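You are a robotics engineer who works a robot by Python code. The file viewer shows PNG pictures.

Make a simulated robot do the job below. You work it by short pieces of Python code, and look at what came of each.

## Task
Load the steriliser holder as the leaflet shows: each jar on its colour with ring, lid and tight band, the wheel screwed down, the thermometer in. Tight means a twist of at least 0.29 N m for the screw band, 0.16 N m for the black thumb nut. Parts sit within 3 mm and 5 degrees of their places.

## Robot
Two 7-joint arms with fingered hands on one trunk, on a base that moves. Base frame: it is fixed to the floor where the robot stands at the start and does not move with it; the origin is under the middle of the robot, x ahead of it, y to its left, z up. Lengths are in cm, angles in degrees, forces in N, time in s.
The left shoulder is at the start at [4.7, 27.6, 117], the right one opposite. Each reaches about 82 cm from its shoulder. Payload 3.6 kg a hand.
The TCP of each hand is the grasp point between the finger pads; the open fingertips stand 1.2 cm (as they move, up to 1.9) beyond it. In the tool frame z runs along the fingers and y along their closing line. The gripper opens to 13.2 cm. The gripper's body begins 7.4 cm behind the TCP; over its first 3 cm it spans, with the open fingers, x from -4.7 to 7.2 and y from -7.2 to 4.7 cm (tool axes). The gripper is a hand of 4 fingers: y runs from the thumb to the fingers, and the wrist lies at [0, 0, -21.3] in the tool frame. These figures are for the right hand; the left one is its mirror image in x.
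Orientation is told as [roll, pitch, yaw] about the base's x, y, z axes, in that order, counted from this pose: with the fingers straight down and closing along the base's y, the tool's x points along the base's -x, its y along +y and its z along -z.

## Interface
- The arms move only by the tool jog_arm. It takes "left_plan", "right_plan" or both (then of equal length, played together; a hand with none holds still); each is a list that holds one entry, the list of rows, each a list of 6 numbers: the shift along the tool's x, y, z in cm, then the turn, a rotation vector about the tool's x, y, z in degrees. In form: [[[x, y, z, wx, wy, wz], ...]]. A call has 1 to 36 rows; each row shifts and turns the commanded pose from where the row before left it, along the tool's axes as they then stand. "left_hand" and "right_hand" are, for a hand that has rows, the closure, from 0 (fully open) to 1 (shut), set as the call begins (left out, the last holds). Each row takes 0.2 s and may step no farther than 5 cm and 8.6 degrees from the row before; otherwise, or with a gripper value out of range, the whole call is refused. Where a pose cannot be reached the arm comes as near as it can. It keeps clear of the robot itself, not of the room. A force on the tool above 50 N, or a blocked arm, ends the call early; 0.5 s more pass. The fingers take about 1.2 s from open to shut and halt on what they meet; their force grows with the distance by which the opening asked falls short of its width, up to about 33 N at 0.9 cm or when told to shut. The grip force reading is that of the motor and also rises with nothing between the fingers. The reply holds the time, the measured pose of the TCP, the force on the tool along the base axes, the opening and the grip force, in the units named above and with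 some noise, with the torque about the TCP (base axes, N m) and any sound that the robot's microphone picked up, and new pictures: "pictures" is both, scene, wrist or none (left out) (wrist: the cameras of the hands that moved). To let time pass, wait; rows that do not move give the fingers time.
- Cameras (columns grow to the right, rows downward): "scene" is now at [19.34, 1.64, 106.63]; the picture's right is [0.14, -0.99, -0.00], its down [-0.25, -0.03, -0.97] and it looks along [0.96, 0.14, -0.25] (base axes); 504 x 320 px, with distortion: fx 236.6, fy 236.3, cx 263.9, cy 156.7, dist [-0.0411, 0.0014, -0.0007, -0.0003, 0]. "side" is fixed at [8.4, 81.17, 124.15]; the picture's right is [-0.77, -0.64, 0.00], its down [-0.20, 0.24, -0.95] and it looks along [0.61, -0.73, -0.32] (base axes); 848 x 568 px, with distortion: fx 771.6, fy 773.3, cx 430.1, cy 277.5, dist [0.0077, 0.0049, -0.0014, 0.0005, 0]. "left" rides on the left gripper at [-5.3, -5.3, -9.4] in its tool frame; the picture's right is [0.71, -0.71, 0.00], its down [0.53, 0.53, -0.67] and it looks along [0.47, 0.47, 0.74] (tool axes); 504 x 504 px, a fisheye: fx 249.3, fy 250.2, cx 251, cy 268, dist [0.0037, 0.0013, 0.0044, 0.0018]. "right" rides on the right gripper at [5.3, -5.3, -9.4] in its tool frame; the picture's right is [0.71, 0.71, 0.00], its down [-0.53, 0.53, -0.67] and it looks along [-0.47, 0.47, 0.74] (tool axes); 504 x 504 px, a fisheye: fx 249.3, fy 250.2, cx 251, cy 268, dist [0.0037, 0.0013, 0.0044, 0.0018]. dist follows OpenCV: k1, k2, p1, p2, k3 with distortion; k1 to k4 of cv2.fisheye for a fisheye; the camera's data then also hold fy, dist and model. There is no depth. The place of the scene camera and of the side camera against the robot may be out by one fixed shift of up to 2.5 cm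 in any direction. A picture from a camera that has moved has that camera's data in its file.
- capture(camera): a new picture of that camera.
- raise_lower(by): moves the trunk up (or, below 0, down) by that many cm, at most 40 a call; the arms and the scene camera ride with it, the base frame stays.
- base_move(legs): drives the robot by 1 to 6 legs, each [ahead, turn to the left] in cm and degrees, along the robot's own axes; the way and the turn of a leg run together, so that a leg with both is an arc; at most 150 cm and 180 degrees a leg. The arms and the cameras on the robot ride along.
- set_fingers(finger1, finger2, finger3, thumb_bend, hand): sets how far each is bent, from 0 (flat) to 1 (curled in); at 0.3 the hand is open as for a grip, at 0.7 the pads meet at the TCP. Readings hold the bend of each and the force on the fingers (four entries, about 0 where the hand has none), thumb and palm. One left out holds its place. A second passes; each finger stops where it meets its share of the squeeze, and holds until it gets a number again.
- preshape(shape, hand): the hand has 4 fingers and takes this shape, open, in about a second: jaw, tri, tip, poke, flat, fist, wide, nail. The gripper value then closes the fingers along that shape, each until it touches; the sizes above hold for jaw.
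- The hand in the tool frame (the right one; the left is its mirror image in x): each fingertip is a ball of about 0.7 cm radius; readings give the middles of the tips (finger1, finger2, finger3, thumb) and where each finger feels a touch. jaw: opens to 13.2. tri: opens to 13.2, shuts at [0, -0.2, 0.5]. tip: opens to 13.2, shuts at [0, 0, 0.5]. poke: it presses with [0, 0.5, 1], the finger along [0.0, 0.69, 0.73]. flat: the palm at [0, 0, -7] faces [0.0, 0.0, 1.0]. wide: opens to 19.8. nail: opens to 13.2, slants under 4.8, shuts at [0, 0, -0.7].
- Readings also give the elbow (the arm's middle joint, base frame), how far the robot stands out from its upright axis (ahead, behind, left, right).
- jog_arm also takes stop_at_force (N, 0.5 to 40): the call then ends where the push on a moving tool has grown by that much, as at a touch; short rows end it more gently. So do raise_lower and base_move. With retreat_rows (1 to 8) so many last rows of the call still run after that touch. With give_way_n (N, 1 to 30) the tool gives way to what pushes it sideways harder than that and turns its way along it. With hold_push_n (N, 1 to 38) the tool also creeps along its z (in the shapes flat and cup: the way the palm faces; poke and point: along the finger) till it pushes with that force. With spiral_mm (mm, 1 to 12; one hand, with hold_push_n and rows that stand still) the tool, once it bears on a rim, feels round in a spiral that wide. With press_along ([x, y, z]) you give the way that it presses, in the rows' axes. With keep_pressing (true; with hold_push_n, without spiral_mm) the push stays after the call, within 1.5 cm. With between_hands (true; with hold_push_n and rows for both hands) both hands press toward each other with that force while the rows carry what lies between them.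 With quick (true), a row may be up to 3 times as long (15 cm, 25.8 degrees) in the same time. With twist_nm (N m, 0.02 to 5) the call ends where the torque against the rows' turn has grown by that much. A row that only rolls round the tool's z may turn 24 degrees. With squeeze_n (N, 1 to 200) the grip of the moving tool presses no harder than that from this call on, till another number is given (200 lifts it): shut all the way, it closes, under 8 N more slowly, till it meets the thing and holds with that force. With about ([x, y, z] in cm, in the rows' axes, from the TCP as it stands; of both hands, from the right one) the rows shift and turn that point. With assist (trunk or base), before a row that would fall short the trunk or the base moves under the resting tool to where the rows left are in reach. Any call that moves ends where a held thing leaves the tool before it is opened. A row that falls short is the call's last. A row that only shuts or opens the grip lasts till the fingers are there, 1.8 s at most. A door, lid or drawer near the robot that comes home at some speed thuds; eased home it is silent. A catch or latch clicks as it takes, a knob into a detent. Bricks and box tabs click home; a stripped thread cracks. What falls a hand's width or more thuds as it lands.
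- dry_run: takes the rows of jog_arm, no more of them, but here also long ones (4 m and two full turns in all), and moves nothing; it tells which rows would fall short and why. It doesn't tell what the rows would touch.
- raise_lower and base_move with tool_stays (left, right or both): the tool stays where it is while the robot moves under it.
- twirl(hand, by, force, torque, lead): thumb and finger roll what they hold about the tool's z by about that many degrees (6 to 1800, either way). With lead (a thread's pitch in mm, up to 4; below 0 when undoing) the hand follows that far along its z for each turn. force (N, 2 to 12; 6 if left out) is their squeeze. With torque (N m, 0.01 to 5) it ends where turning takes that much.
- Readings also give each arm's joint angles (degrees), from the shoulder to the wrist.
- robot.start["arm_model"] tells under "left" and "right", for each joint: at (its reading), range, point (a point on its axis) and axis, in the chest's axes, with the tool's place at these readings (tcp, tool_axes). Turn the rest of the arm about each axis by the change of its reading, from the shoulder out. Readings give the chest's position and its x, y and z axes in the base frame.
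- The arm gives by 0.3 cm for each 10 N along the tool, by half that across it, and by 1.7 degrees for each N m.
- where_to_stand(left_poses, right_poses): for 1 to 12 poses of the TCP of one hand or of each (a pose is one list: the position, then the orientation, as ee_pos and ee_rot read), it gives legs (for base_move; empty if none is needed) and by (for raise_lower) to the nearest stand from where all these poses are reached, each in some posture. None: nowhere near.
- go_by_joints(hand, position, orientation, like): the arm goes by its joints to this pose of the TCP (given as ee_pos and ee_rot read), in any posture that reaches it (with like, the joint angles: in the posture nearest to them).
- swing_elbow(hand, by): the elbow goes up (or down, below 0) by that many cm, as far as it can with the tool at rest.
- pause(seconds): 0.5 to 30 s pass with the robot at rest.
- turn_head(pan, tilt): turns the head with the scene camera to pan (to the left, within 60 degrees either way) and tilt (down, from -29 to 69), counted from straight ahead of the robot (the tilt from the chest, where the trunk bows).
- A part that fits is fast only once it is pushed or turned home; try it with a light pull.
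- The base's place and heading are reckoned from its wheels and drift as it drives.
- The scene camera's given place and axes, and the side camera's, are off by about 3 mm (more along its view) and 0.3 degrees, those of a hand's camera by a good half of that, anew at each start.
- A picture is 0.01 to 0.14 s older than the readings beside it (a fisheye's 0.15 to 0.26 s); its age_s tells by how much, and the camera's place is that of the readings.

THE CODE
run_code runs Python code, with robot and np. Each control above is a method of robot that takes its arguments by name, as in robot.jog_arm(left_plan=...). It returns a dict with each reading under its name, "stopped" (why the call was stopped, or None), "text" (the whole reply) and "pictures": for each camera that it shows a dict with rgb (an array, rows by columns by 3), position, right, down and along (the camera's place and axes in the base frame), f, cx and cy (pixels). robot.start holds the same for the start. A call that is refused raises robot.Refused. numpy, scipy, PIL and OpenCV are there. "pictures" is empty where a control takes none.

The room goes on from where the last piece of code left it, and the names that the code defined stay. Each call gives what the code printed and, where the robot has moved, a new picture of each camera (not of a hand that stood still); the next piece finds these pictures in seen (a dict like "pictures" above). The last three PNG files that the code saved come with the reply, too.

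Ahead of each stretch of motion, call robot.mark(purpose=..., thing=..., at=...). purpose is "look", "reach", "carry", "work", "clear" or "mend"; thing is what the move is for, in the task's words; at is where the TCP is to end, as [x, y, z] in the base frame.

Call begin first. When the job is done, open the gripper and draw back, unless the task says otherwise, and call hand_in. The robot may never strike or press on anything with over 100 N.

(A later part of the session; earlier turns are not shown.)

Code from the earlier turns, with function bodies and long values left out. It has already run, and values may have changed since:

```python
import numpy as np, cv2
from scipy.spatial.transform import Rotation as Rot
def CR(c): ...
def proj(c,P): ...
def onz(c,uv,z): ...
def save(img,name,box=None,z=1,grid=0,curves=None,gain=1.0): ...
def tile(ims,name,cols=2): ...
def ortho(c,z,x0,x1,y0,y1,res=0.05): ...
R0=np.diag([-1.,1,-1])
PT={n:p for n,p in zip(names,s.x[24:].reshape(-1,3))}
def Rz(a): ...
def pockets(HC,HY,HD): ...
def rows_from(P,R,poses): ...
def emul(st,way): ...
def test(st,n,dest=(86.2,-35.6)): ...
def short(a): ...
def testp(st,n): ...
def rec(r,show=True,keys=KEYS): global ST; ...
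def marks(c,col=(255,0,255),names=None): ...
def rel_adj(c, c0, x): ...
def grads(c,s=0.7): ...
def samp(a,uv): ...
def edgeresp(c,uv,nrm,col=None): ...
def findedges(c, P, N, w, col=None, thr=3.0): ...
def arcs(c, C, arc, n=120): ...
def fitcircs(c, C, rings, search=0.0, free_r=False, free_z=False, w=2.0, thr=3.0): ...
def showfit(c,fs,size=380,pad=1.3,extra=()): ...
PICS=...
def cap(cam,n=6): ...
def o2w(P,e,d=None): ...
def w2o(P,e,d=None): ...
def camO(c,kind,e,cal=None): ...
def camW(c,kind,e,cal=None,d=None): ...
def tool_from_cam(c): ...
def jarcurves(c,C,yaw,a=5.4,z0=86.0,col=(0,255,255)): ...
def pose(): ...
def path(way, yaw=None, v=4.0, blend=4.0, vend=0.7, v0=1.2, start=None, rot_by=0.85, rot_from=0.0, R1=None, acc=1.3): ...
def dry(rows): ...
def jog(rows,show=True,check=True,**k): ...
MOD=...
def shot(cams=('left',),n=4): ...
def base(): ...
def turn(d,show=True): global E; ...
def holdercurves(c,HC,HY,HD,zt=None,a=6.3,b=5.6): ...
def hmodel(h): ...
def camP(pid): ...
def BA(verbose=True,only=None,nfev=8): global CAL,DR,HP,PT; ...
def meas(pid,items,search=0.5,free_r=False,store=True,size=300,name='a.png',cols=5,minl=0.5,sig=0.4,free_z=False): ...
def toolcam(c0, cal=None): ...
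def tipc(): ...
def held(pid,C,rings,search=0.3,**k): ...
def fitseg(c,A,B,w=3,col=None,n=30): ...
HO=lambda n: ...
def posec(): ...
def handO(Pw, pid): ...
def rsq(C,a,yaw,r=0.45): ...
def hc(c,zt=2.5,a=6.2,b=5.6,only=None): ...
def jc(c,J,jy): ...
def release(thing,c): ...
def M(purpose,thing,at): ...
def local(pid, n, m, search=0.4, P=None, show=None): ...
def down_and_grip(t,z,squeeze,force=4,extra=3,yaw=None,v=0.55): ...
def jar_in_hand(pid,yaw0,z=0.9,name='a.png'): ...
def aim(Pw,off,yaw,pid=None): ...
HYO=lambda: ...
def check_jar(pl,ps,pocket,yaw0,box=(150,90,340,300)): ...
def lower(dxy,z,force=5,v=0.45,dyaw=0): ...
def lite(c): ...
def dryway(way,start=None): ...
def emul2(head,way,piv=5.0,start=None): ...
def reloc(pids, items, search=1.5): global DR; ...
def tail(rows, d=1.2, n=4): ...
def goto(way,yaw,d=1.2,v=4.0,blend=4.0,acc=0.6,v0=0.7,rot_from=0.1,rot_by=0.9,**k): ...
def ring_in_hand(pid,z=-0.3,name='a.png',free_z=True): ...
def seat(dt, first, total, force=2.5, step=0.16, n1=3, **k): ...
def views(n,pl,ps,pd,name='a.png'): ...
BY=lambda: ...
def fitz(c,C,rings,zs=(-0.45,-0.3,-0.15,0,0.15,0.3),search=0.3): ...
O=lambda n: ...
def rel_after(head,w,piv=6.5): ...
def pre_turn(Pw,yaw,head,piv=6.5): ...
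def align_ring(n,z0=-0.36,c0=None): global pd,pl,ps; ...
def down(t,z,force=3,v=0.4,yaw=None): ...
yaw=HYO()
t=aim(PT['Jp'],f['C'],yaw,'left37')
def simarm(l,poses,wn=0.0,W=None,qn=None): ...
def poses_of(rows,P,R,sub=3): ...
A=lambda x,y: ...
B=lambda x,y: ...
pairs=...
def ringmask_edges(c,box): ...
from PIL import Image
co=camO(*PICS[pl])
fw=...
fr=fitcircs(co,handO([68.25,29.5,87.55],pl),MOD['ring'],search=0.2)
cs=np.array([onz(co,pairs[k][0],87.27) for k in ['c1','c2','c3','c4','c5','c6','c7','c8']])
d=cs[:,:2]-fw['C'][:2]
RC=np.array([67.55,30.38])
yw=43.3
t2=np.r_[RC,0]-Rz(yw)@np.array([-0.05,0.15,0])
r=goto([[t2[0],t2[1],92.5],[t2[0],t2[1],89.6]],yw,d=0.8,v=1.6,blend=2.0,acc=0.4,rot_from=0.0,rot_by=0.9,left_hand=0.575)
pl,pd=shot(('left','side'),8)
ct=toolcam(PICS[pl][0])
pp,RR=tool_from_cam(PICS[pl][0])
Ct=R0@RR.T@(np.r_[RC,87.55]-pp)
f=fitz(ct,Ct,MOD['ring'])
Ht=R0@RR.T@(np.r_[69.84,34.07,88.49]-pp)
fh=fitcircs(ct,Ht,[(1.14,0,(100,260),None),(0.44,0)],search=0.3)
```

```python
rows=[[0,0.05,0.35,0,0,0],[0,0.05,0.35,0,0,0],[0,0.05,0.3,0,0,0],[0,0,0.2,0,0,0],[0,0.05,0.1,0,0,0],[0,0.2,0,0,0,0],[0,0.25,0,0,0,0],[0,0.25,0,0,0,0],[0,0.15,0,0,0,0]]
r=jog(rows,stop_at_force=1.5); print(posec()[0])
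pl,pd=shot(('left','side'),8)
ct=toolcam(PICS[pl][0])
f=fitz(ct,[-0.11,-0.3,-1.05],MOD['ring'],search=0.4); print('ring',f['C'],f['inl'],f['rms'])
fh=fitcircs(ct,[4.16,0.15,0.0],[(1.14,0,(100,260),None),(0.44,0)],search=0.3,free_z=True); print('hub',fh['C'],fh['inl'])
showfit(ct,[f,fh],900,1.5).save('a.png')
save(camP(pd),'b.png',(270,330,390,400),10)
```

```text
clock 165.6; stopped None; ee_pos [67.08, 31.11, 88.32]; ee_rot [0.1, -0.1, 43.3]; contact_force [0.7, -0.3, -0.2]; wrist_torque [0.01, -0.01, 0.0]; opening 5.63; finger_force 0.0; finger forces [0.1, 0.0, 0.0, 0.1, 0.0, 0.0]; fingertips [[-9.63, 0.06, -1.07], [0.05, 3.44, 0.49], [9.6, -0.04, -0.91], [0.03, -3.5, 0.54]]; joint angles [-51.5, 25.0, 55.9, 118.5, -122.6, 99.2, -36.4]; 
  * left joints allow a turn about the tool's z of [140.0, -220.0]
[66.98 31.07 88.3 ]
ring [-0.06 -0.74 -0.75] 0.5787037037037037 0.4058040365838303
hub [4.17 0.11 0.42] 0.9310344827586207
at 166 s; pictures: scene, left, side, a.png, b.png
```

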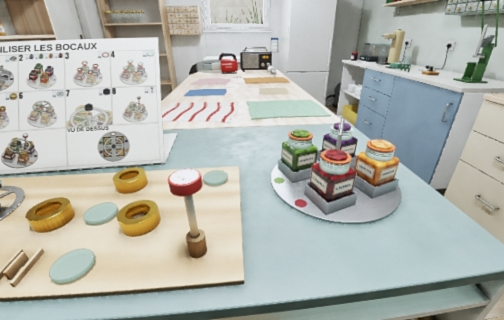

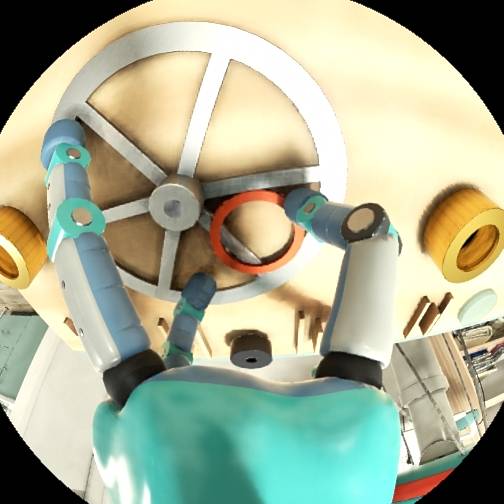

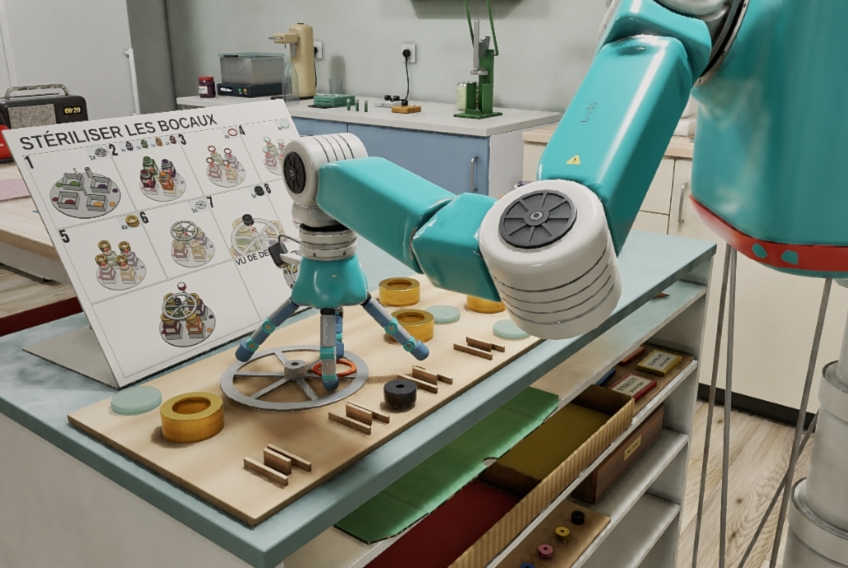

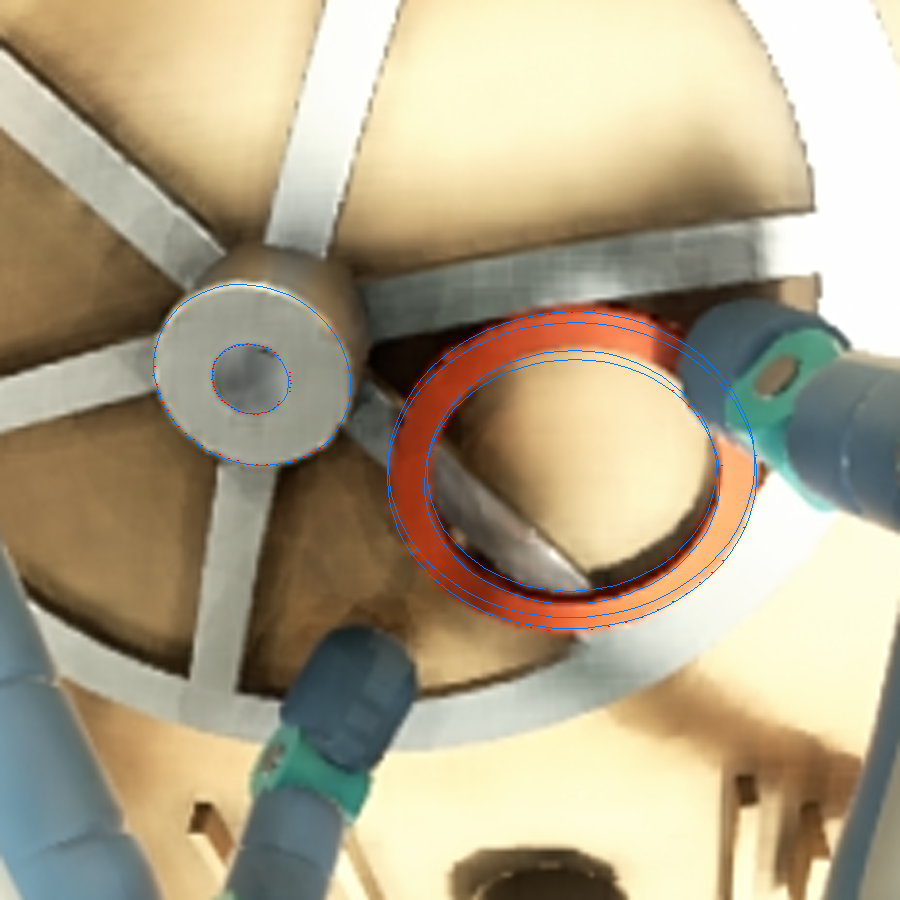

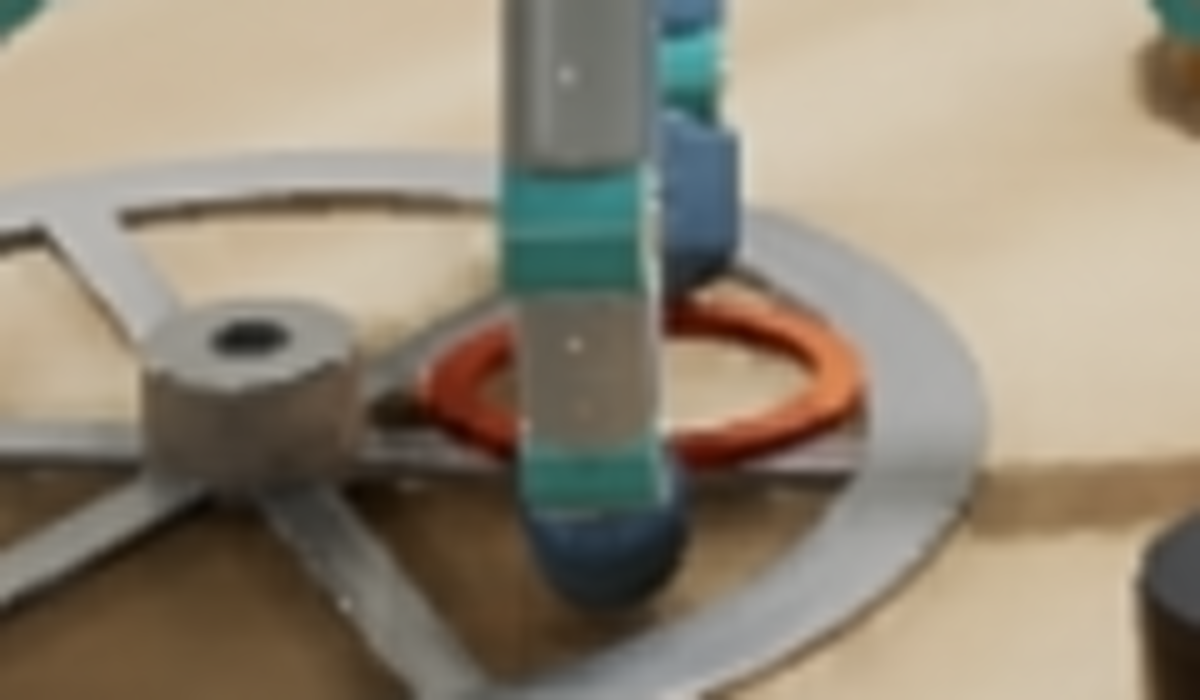

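```python
WH=[(7.87,0,(100,260),None),(6.57,0,(-100,100),None),(6.57,-0.1,(110,250),None)]
def wheelfit(pid,C):
    ct=toolcam(PICS[pid][0])
    f=fitz(ct,C,[(7.87,0,[(-170,-60),(60,170)],None),(6.57,0,[(-100,100)],None),(7.87,0,(-60,60),None)],search=0.3); return ct,f
for pid,C in [('left46',[4.16,1.2,-2.55]),(pl,[4.17,0.15,-1.1])]:
    ct,fw=wheelfit(pid,C); print(pid,fw['C'],fw['inl'],fw['rms'])
    for z in [-0.2,-0.1,0,0.1,0.2]:
        fh=fitcircs(ct,np.array(fw['C'])+[0,0,1.22+z],[(1.14,0,(100,260),None),(0.44,0)],search=0.3); print('   hub',fh['C'])
showfit(ct,[fw],1000,1.1).save('a.png')
o=ortho(ct,fw['C'][2],-5,5,-7,3,0.01); im=Image.fromarray(np.clip(o,0,255).astype(np.uint8))
from PIL import ImageDraw
dr=ImageDraw.Draw(im)
def P2(x,y): return ((3-y)*100,(5-x)*100)
for y in [-3.5+0.11,-3.5+0.11-0.55]:
    u=P2(-0.12,y); dr.ellipse([u[0]-70,u[1]-70,u[0]+70,u[1]+70],outline='yellow')
im.save('b.png')
```

```text
left46 [ 4.17  1.11 -2.43] 0.574585635359116 0.3777621415958891
   hub [ 4.15  1.29 -1.41]
   hub [ 4.16  1.22 -1.31]
   hub [ 4.17  1.15 -1.21]
   hub [ 4.17  1.08 -1.11]
   hub [ 4.18  1.01 -1.01]
left47 [ 4.17  0.18 -0.95] 0.5580110497237569 0.30619646177493204
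   hub [4.15 0.37 0.07]
   hub [4.15 0.29 0.17]
   hub [4.16 0.22 0.27]
   hub [4.17 0.15 0.37]
   hub [4.18 0.08 0.47]
at 166 s; pictures: a.png, b.png
```

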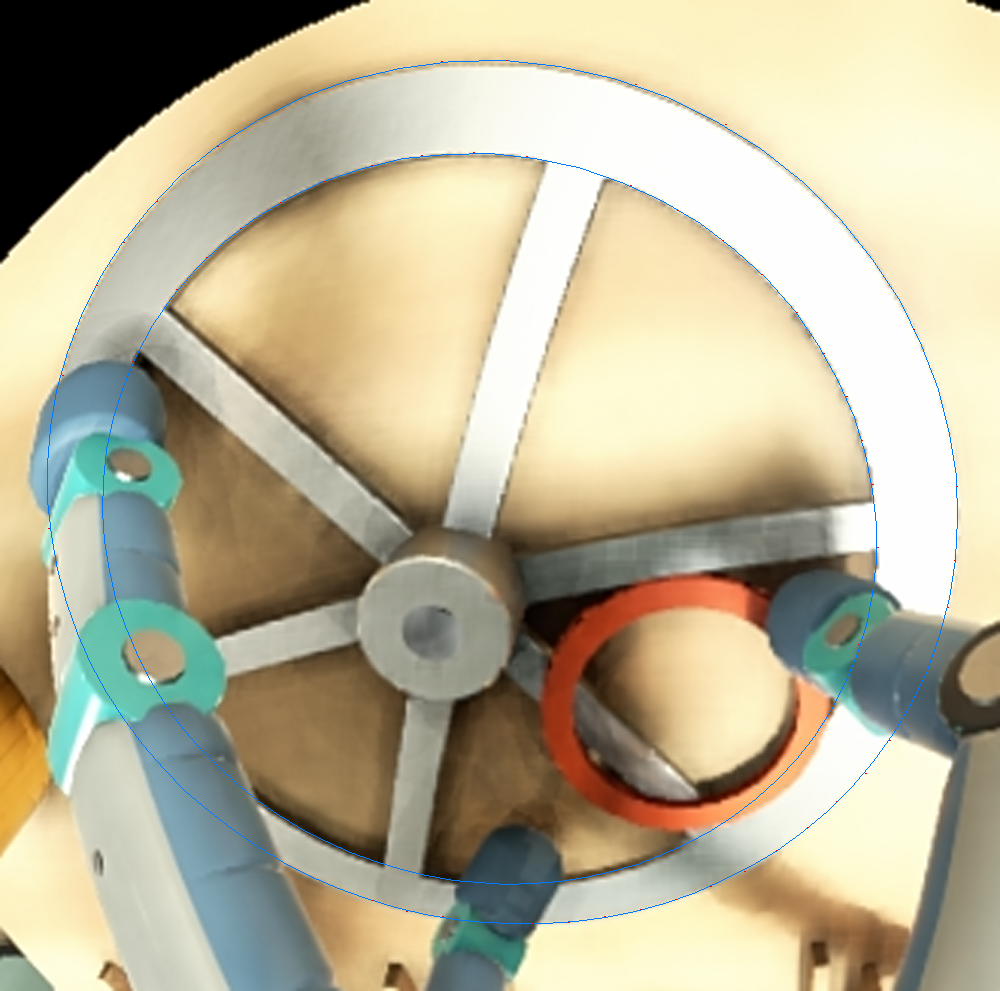

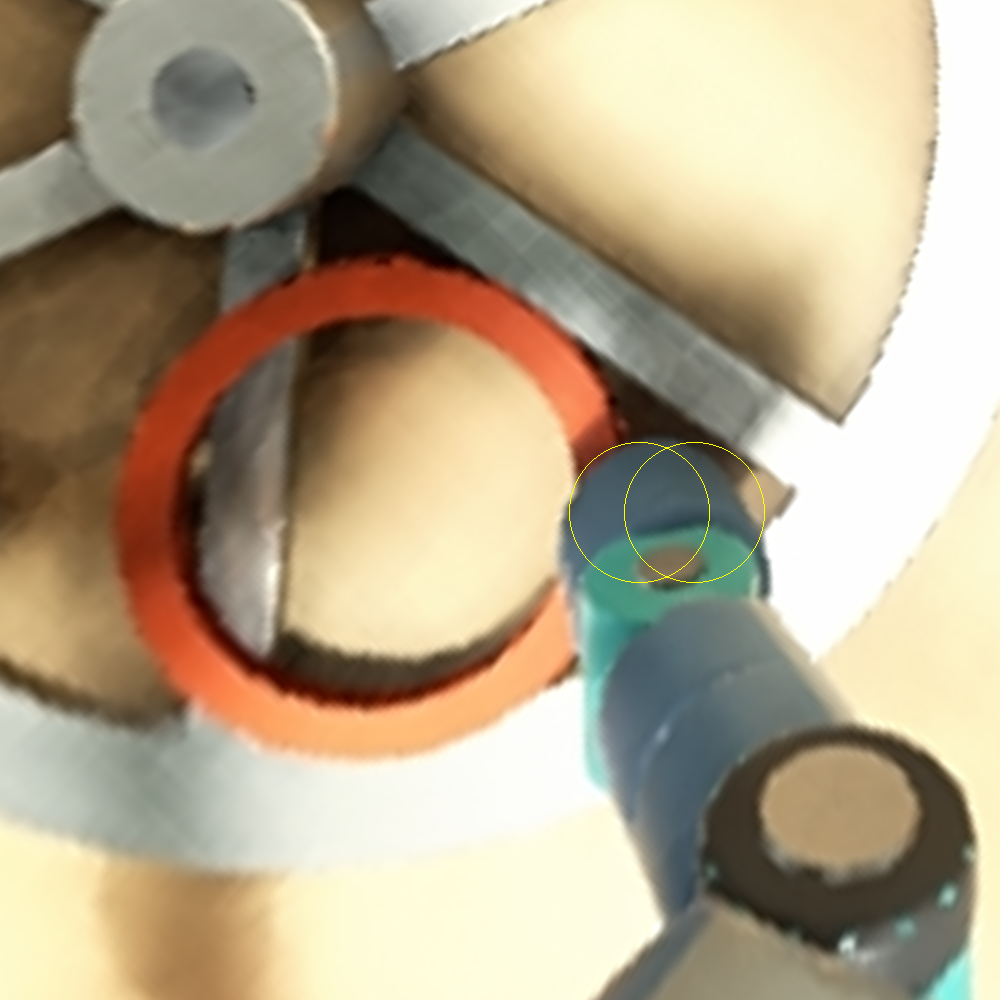

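```python
rows=[[-0.03,-0.18,0,0,0,0],[-0.04,-0.2,0,0,0,0],[-0.02,-0.14,0,0,0,0]]
r=jog(rows,stop_at_force=1.5); print(posec()[0])
pl,pd=shot(('left','side'),8)
ct,fw=wheelfit(pl,[4.08,0.7,-0.95]); print('wheel',fw['C'],fw['inl'],fw['rms'])
f=fitcircs(ct,[-0.15,-0.25,fw['C'][2]+0.28],MOD['ring'],search=0.3); print('ring',f['C'],f['inl'],f['rms'])
showfit(ct,[f],900,1.6).save('a.png')
tile([save(camP(k),None,(295,335,375,395),9) for k in ['side45','side46','side47',pd]],'b.png',2)
```

```text
clock 166.7; stopped None; ee_pos [67.42, 30.81, 88.35]; ee_rot [0.1, 0.0, 43.4]; contact_force [0.2, -0.3, 0.1]; wrist_torque [0.02, 0.03, 0.0]; opening 5.63; finger_force 0.1; finger forces [0.0, 0.0, 0.0, 0.1, 0.0, 0.1]; fingertips [[-9.63, 0.06, -1.07], [0.05, 3.44, 0.49], [9.6, -0.04, -0.91], [0.03, -3.5, 0.54]]; joint angles [-50.9, 25.6, 55.6, 118.4, -122.7, 99.5, -35.7]; 
  * left joints allow a turn about the tool's z of [140.0, -220.0]
[67.35 30.76 88.42]
wheel [ 4.02  0.56 -0.95] 0.6298342541436464 0.3345280442782945
ring [-0.15 -0.48 -0.67] 0.5648148148148148 0.38055789621022756
at 167 s; pictures: scene, left, side, a.png, b.png
```

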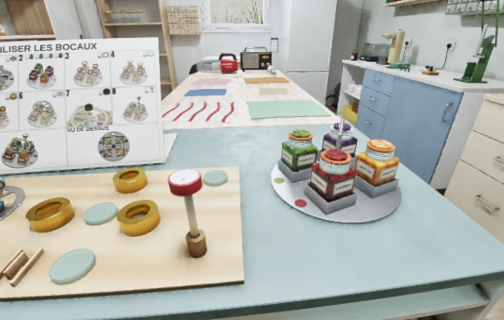

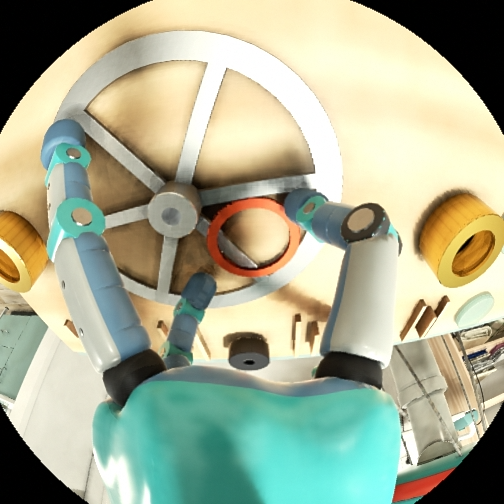

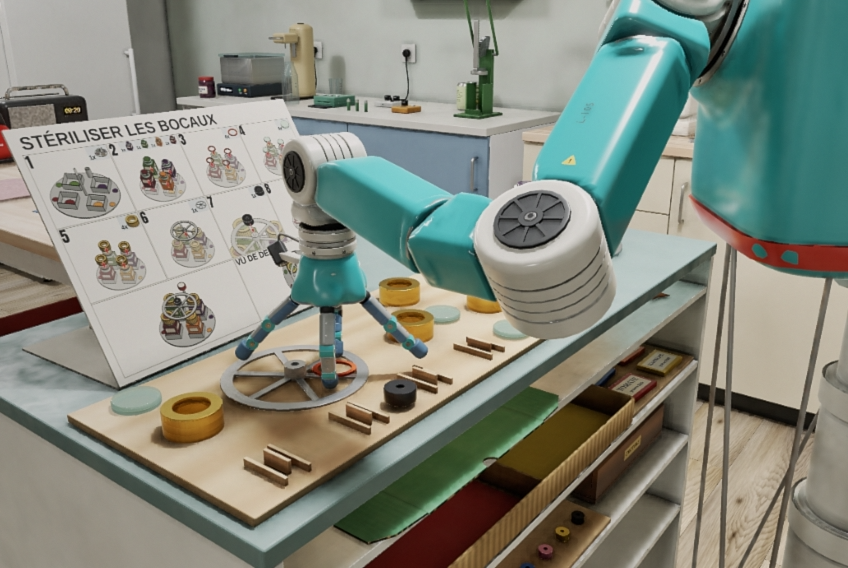

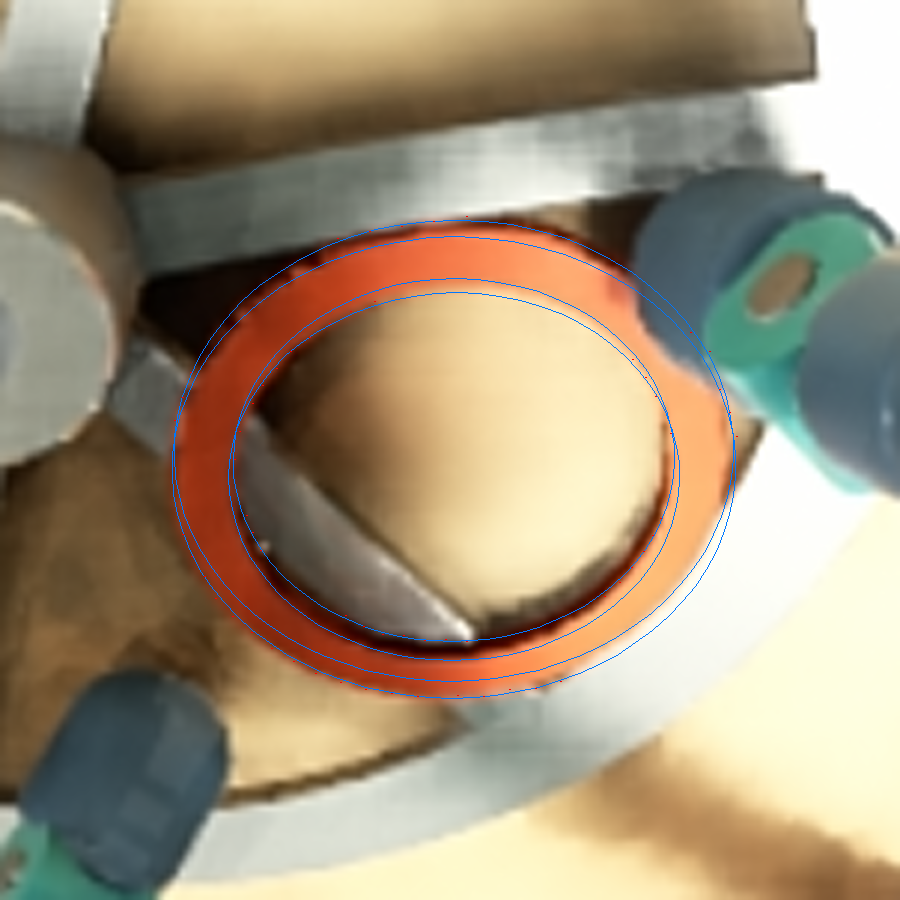

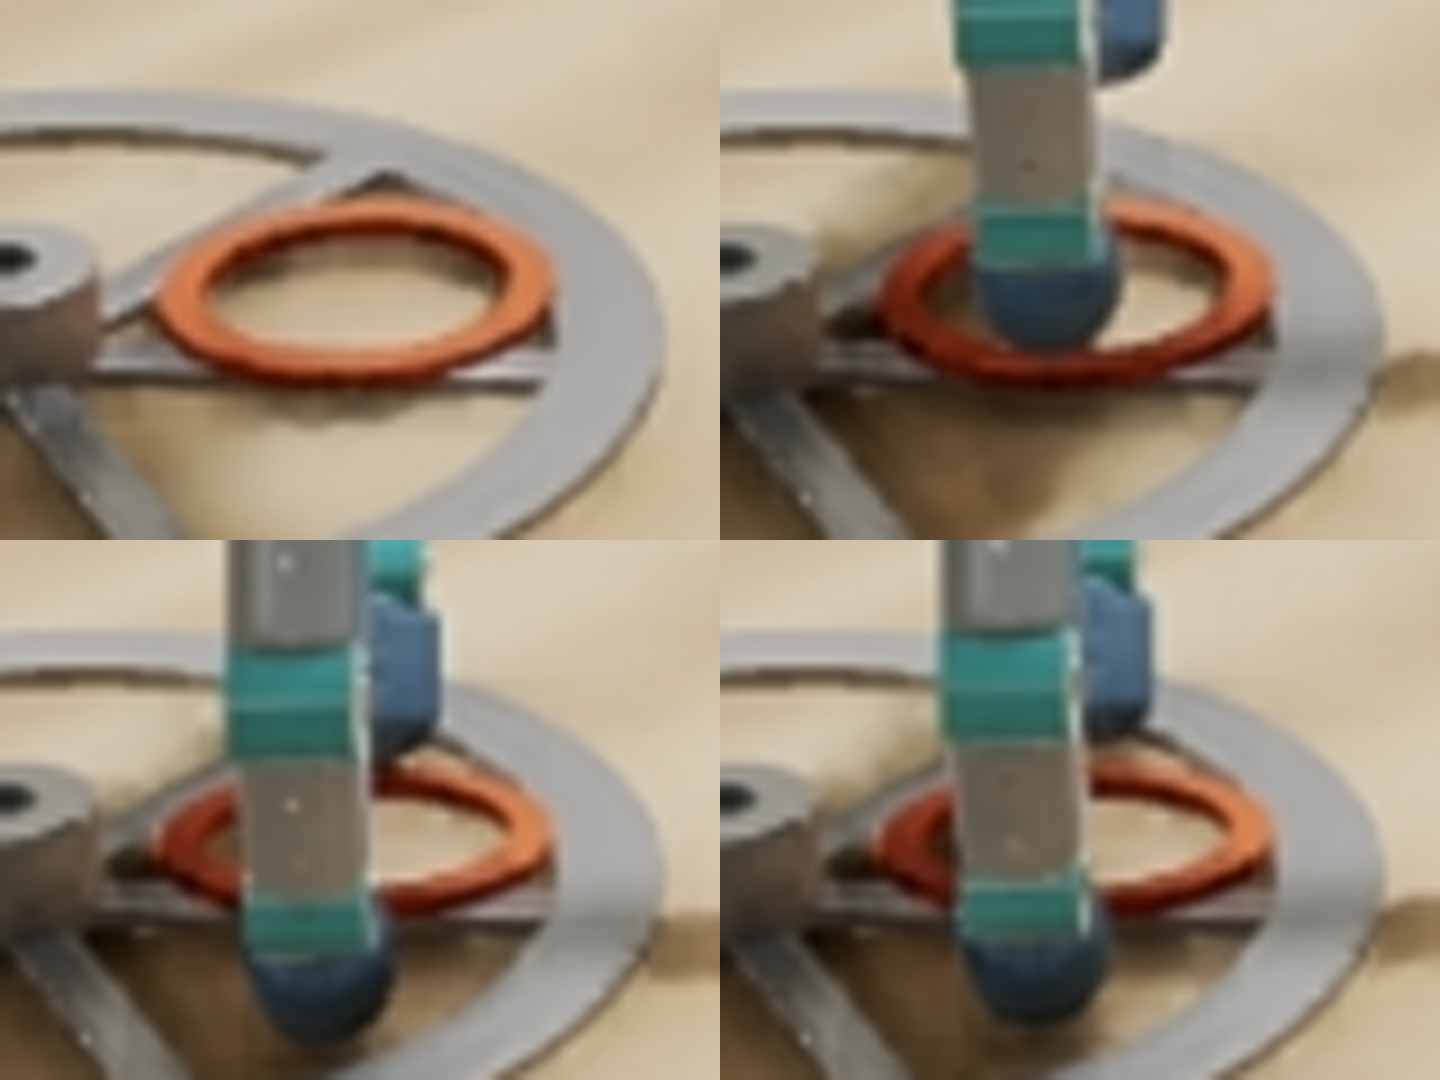

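```python
cl,cd=camP(pl),camP(pd)
def tiltcam(c,C,a,b):
    Rm=Rot.from_rotvec([a,b,0],degrees=True).as_matrix(); c=dict(c); C=np.array(C,float)
    c['position']=Rm.T@(c['position']-C)+C
    for k in ['right','down','along']: c[k]=Rm.T@c[k]
    return c,Rm
res_=[]
for a in [0,2,4,6,8,10]:
    for b in [-6,-3,0,3,6]:
        C=np.array([-0.15,-0.45,-0.8]); c2,Rm=tiltcam(ct,C,a,b)
        f=fitcircs(c2,C,MOD['ring'],search=0.2,free_z=True); res_.append((f['inl']-0.3*f['rms'],a,b,Rm@(f['C']-C)+C,f['inl'],f['rms']))
for x in sorted(res_,key=lambda x:-x[0])[:6]: print(np.round(x[0],2),x[1:])
# fingertips in the side picture
pp,RR=tool_from_cam(PICS[pl][0])
# tool frame pose in W from the wheel: use camera in W
Rw=CR(cl).T@CR(ct); Tw=lambda v: cl['position']+Rw@(np.array(v,float)-ct['position'])
print('wheel W',Tw(fw['C']),'tcp W',Tw([0,0,0]))
tips=[Tw([-0.05,3.44,-0.49]),Tw([-0.03,-3.5,-0.54]),Tw([9.63,0.06,1.07]),Tw([-9.6,0,0.9])]
im=save(cd,None,(300,335,370,400),14); dr=ImageDraw.Draw(im)
for T in tips[:2]:
    u=(proj(cd,T)+0.5-[300,335])*14; rr=0.7*771.6/((T-cd['position'])@cd['along'])*14; dr.ellipse([u[0]-rr,u[1]-rr,u[0]+rr,u[1]+rr],outline='yellow')
im2=save(cl,None,(180,170,330,320),6); dr=ImageDraw.Draw(im2)
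for T in tips[:2]:
    u=(proj(cl,T)+0.5-[180,170])*6; rr=0.7*249.3/np.linalg.norm(T-cl['position'])*6; dr.ellipse([u[0]-rr,u[1]-rr,u[0]+rr,u[1]+rr],outline='yellow')
im.save('a.png'); im2.save('b.png')
```

```text
0.66 (4, 0, array([-0.25, -0.37, -0.97]), np.float64(0.7592592592592593), 0.3294769688613265)
0.66 (4, -3, array([-0.18, -0.46, -0.79]), np.float64(0.7592592592592593), 0.33019929228356365)
0.65 (6, -3, array([-0.22, -0.42, -0.88]), np.float64(0.7638888888888888), 0.37990084264689217)
0.56 (8, -3, array([-0.19, -0.43, -0.77]), np.float64(0.6666666666666666), 0.3448433860263867)
0.55 (6, 0, array([-0.15, -0.5 , -0.59]), np.float64(0.6342592592592593), 0.2675364049340067)
0.55 (10, 0, array([-0.26, -0.37, -0.9 ]), np.float64(0.6574074074074074), 0.34895933532065654)
wheel W [70.62 33.04 87.47] tcp W [68.02 29.92 88.42]
at 167 s; pictures: a.png, b.png
```

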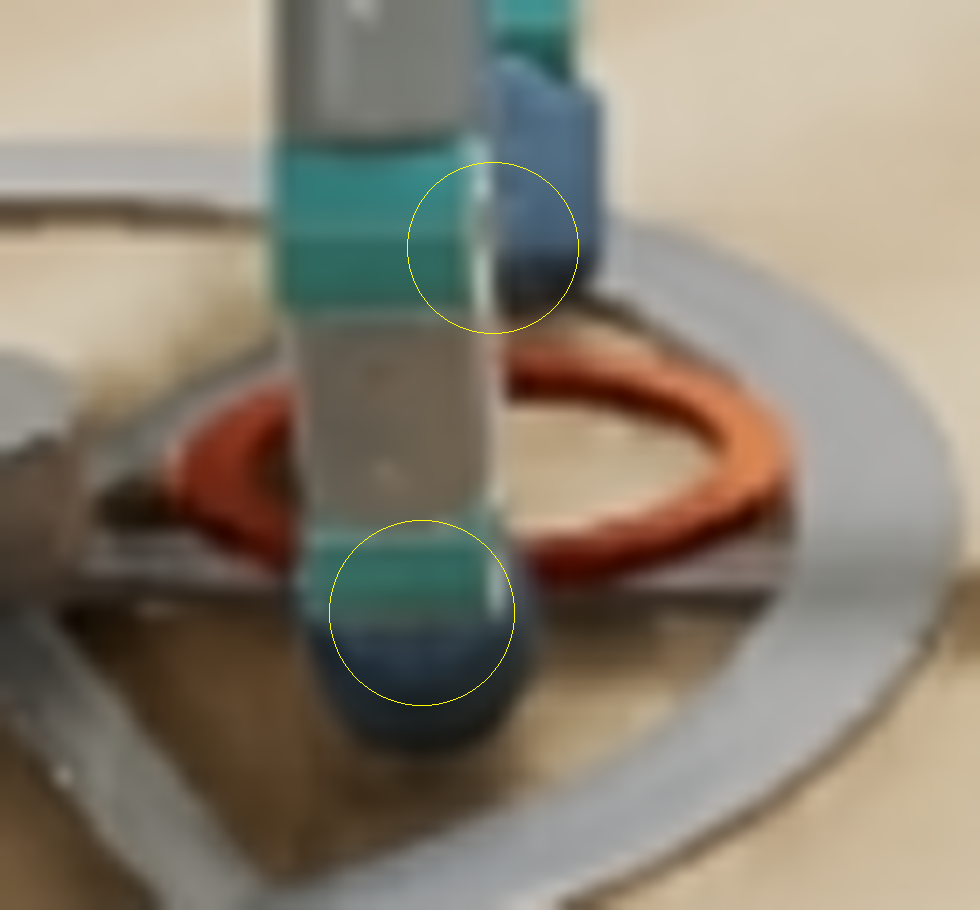

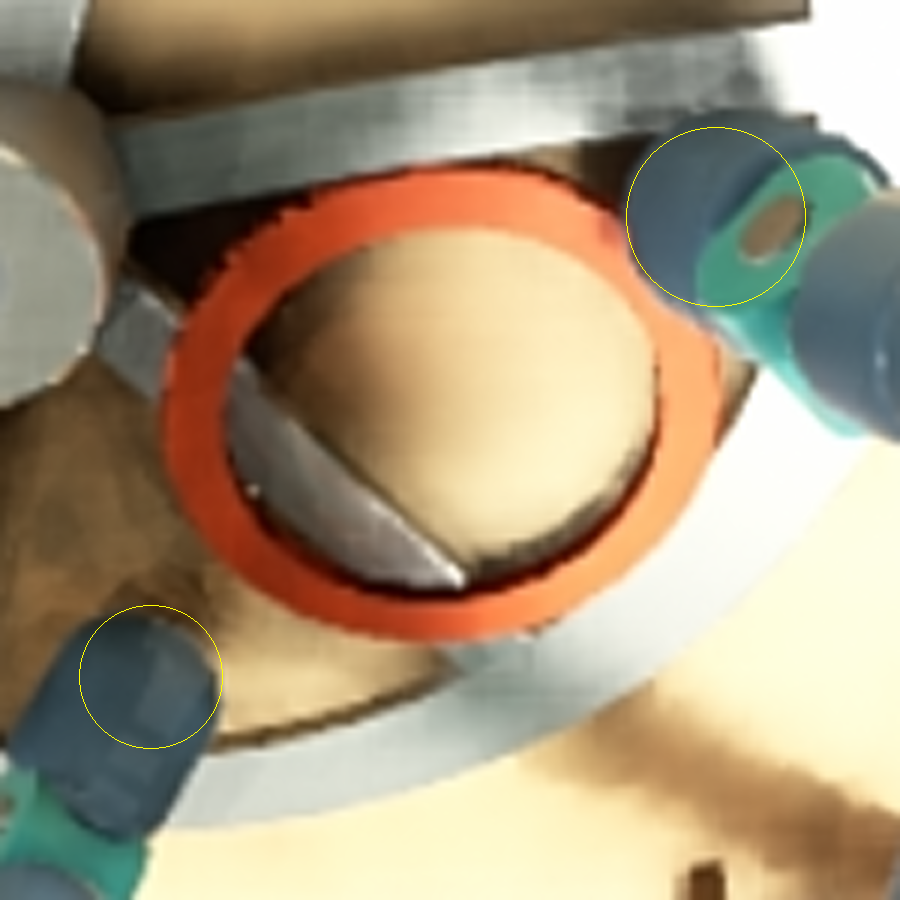

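```python
r=jog([[0,-0.03,0.14,0,0,0],[0,0,0.12,0,0,0],[0,0,0.1,0,0,0],[0,0,0.08,0,0,0],[0,0,0.08,0,0,0],[0,0,0.08,0,0,0]],stop_at_force=1.2); print(posec()[0],r['left_touch'] if 'left_touch' in r else None)
pl,pd=shot(('left','side'),8)
tile([save(camP(pl),None,(180,170,330,320),5),save(camP(pd),None,(300,335,370,405),10.7)],'a.png',2)
```

```text
clock 168.0; stopped stopped in row 4 (left hand): the force on the tool changed by as much as was asked; the commanded pose now lies on the row's line, as far along as the tool got; ee_pos [67.47, 30.73, 88.15]; ee_rot [0.2, 0.0, 43.2]; contact_force [0.0, 1.2, 1.6]; wrist_torque [0.02, 0.03, -0.01]; opening 5.68; finger_force 0.1; finger forces [0.0, 1.3, 0.0, 0.0, 0.3, 0.0]; fingertips [[-9.63, 0.06, -1.07], [0.05, 3.44, 0.49], [9.6, -0.04, -0.91], [-0.01, -3.45, 0.56]]; joint angles [-50.8, 25.6, 55.3, 118.1, -123.0, 99.3, -35.8]; 
  * left_touch [None, [-0.02, 3.5, 1.36], None, None]
  * left joints allow a turn about the tool's z of [140.0, -220.0]
  * stopped in row 4 (left hand) the force on the tool changed by as much as was asked; the commanded pose now lies on the row's line, as far along as the tool got
[67.48 30.75 88.13] [None, [-0.02, 3.5, 1.36], None, None]
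at 168 s; pictures: scene, side, a.png
```

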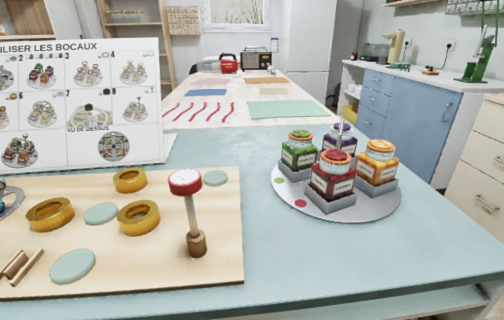

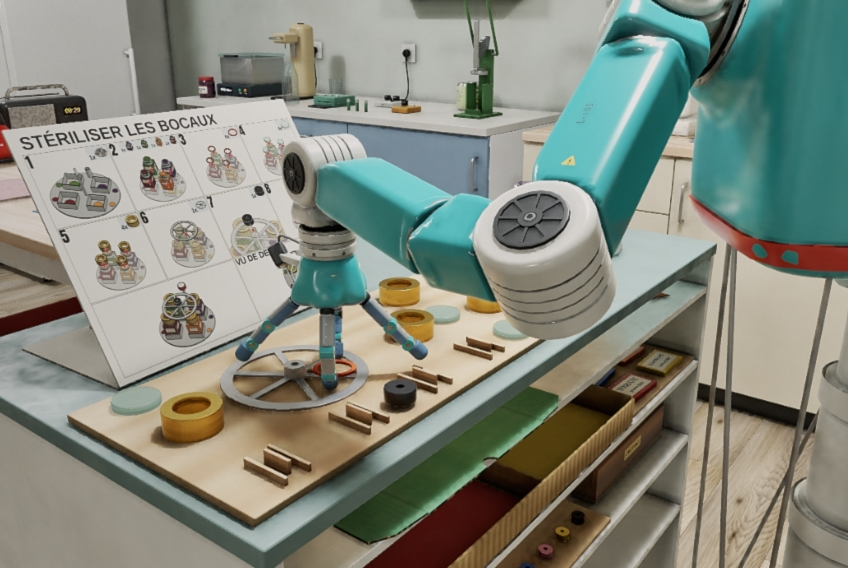

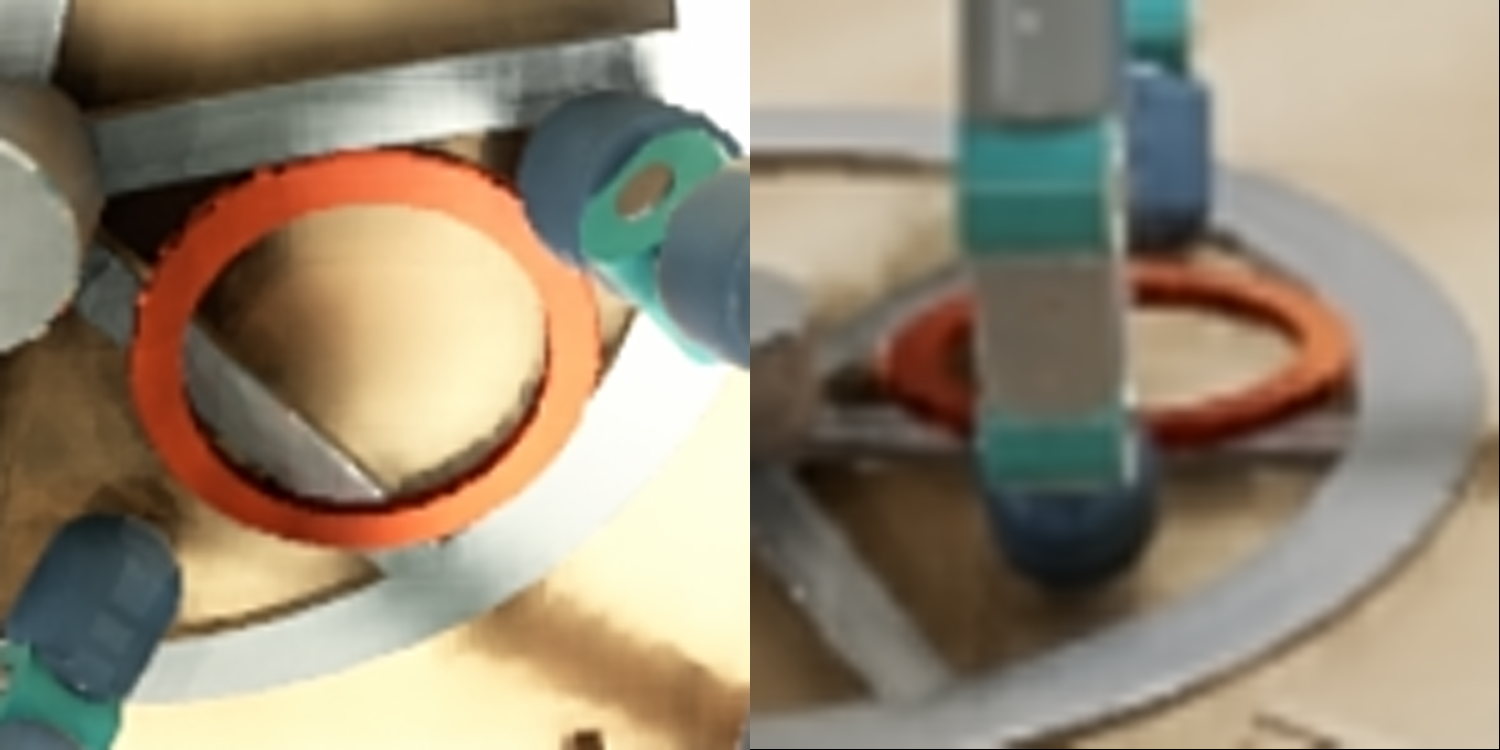

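```python
rows=[[0,0.1,-0.08,0,0,0],[0,0.25,0,0,0,0],[0,0.35,0,0,0,0],[0,0.35,0,0,0,0],[0,0.35,0,0,0,0],[0,0.25,0,0,0,0],[0,0.15,0,0,0,0]]
r=jog(rows,stop_at_force=3); print(posec()[0],r['left_touch'] if 'left_touch' in r else None)
pl,pd=shot(('left','side'),8)
ct,fw=wheelfit(pl,[4.02,-1.2,-0.8]); print('wheel',fw['C'],fw['inl'],fw['rms'])
f=fitz(ct,[-0.15,-0.45,-0.6],MOD['ring'],search=0.4); print('ring',f['C'],f['inl'],f['rms'])
tile([showfit(ct,f,750,1.6),save(camP(pd),None,(300,335,370,405),10.7)],'a.png',2)
```

```text
clock 169.9; stopped None; ee_pos [66.25, 31.99, 88.15]; ee_rot [0.0, 0.0, 43.4]; contact_force [1.0, -1.1, 0.2]; wrist_torque [-0.04, -0.01, -0.03]; opening 5.59; finger_force 0.0; finger forces [0.1, 0.0, 0.0, 0.1, 0.7, 0.0]; fingertips [[-9.63, 0.06, -1.07], [0.05, 3.44, 0.49], [9.6, -0.04, -0.91], [-0.01, -3.47, 0.46]]; joint angles [-53.1, 24.1, 56.5, 118.0, -122.0, 98.0, -38.2]; 
  * left_touch [None, None, None, [0.0, -3.16, 0.95]]
  * left joints allow a turn about the tool's z of [140.0, -220.0]
[66.12 32.12 88.22] [None, None, None, [0.0, -3.16, 0.95]]
wheel [ 4.04 -1.1  -0.86] 0.712707182320442 0.3055059672991543
ring [-0.26 -0.82 -0.62] 0.5185185185185185 0.3244633318561167
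at 170 s; pictures: scene, left, side, a.png
```

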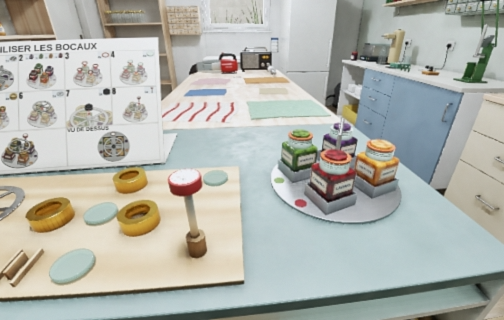

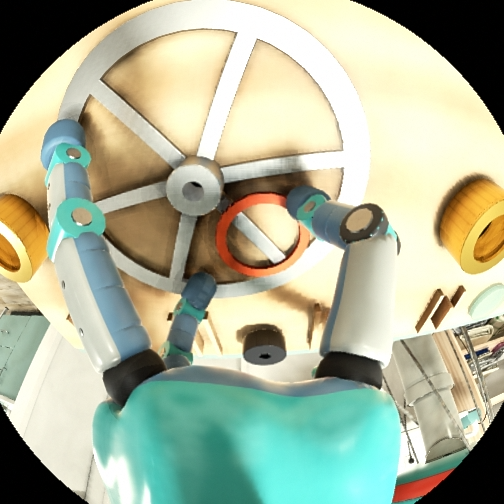

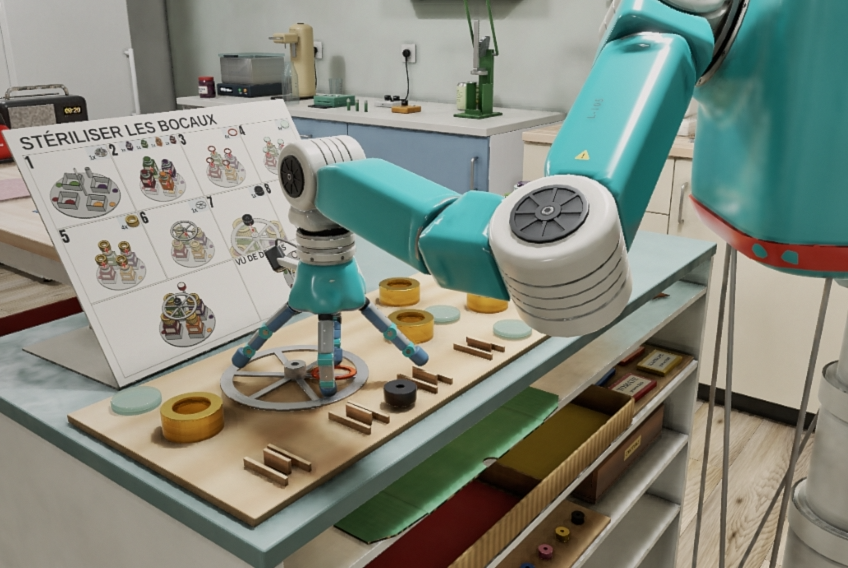

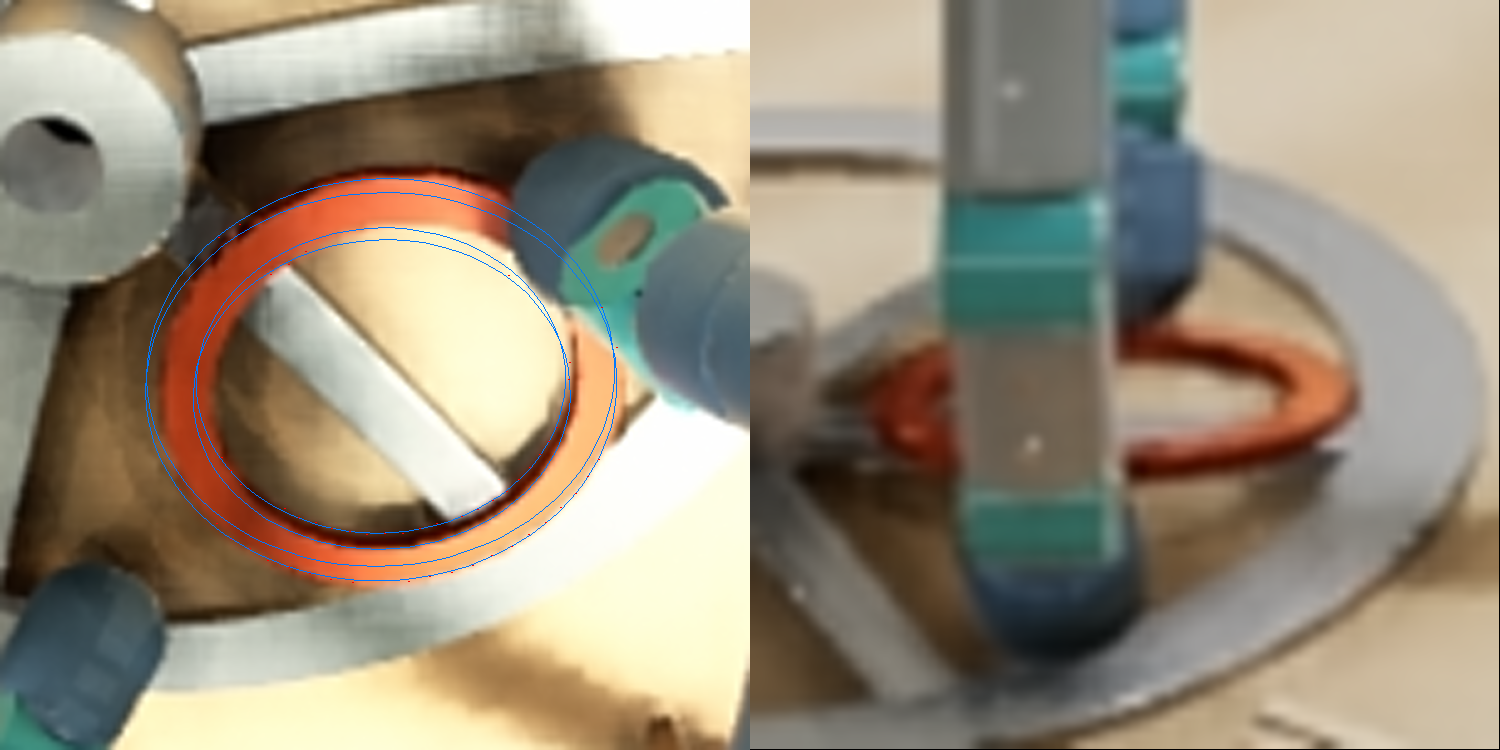

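```python
rows=[[0.02,-0.2,0,0,0,0],[0.02,-0.3,0,0,0,0],[0.01,-0.25,0,0,0,0]]
r=jog(rows,stop_at_force=4); print(posec()[0],r['left_touch'] if 'left_touch' in r else None)
pl,pd=shot(('left','side'),8)
ct,fw=wheelfit(pl,[4.09,-0.35,-0.8]); print('wheel',fw['C'],fw['inl'],fw['rms'])
def tiltfit(ct,C0,rings,As=(-6,-3,0,3,6,9),Bs=(-3,0,3),n=4):
    res_=[]
    for a in As:
        for b in Bs:
            C=np.array(C0,float); c2,Rm=tiltcam(ct,C,a,b)
            f=fitcircs(c2,C,rings,search=0.2,free_z=True); res_.append((f['inl']-0.3*f['rms'],a,b,Rm@(f['C']-C)+C,f,c2))
    res_.sort(key=lambda x:-x[0])
    for x in res_[:n]: print(np.round(x[0],2),x[1:4])
    return res_[0]
b_=tiltfit(ct,[-0.15,-0.05,-0.6],MOD['ring'])
tile([showfit(b_[5],b_[4],750,1.6),save(camP(pd),None,(300,335,370,405),10.7)],'a.png',2)
```

```text
clock 170.8; stopped None; ee_pos [66.64, 31.32, 88.15]; ee_rot [0.1, -0.1, 43.4]; contact_force [0.5, 0.5, 0.6]; wrist_torque [0.01, 0.02, -0.05]; opening 5.66; finger_force 0.1; finger forces [0.0, 0.3, 0.0, 0.1, 0.1, 0.0]; fingertips [[-9.63, 0.06, -1.07], [0.05, 3.44, 0.49], [9.6, -0.04, -0.91], [-0.01, -3.47, 0.46]]; joint angles [-52.2, 24.8, 55.7, 118.3, -122.4, 98.4, -36.9]; 
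  * left_touch [None, [0.29, 3.52, 1.3], None, None]
  * left joints allow a turn about the tool's z of [140.0, -220.0]
[66.69 31.42 88.14] [None, [0.29, 3.52, 1.3], None, None]
wheel [ 4.05 -0.6  -0.81] 0.6685082872928176 0.2713976668074879
0.79 (0, 0, array([-0.2 , -0.13, -0.7 ]))
0.6 (3, 0, array([-0.13, -0.23, -0.39]))
0.6 (3, 3, array([-0.19, -0.15, -0.55]))
0.59 (0, -3, array([-0.3 , -0.11, -0.71]))
at 171 s; pictures: scene, left, side, a.png
```

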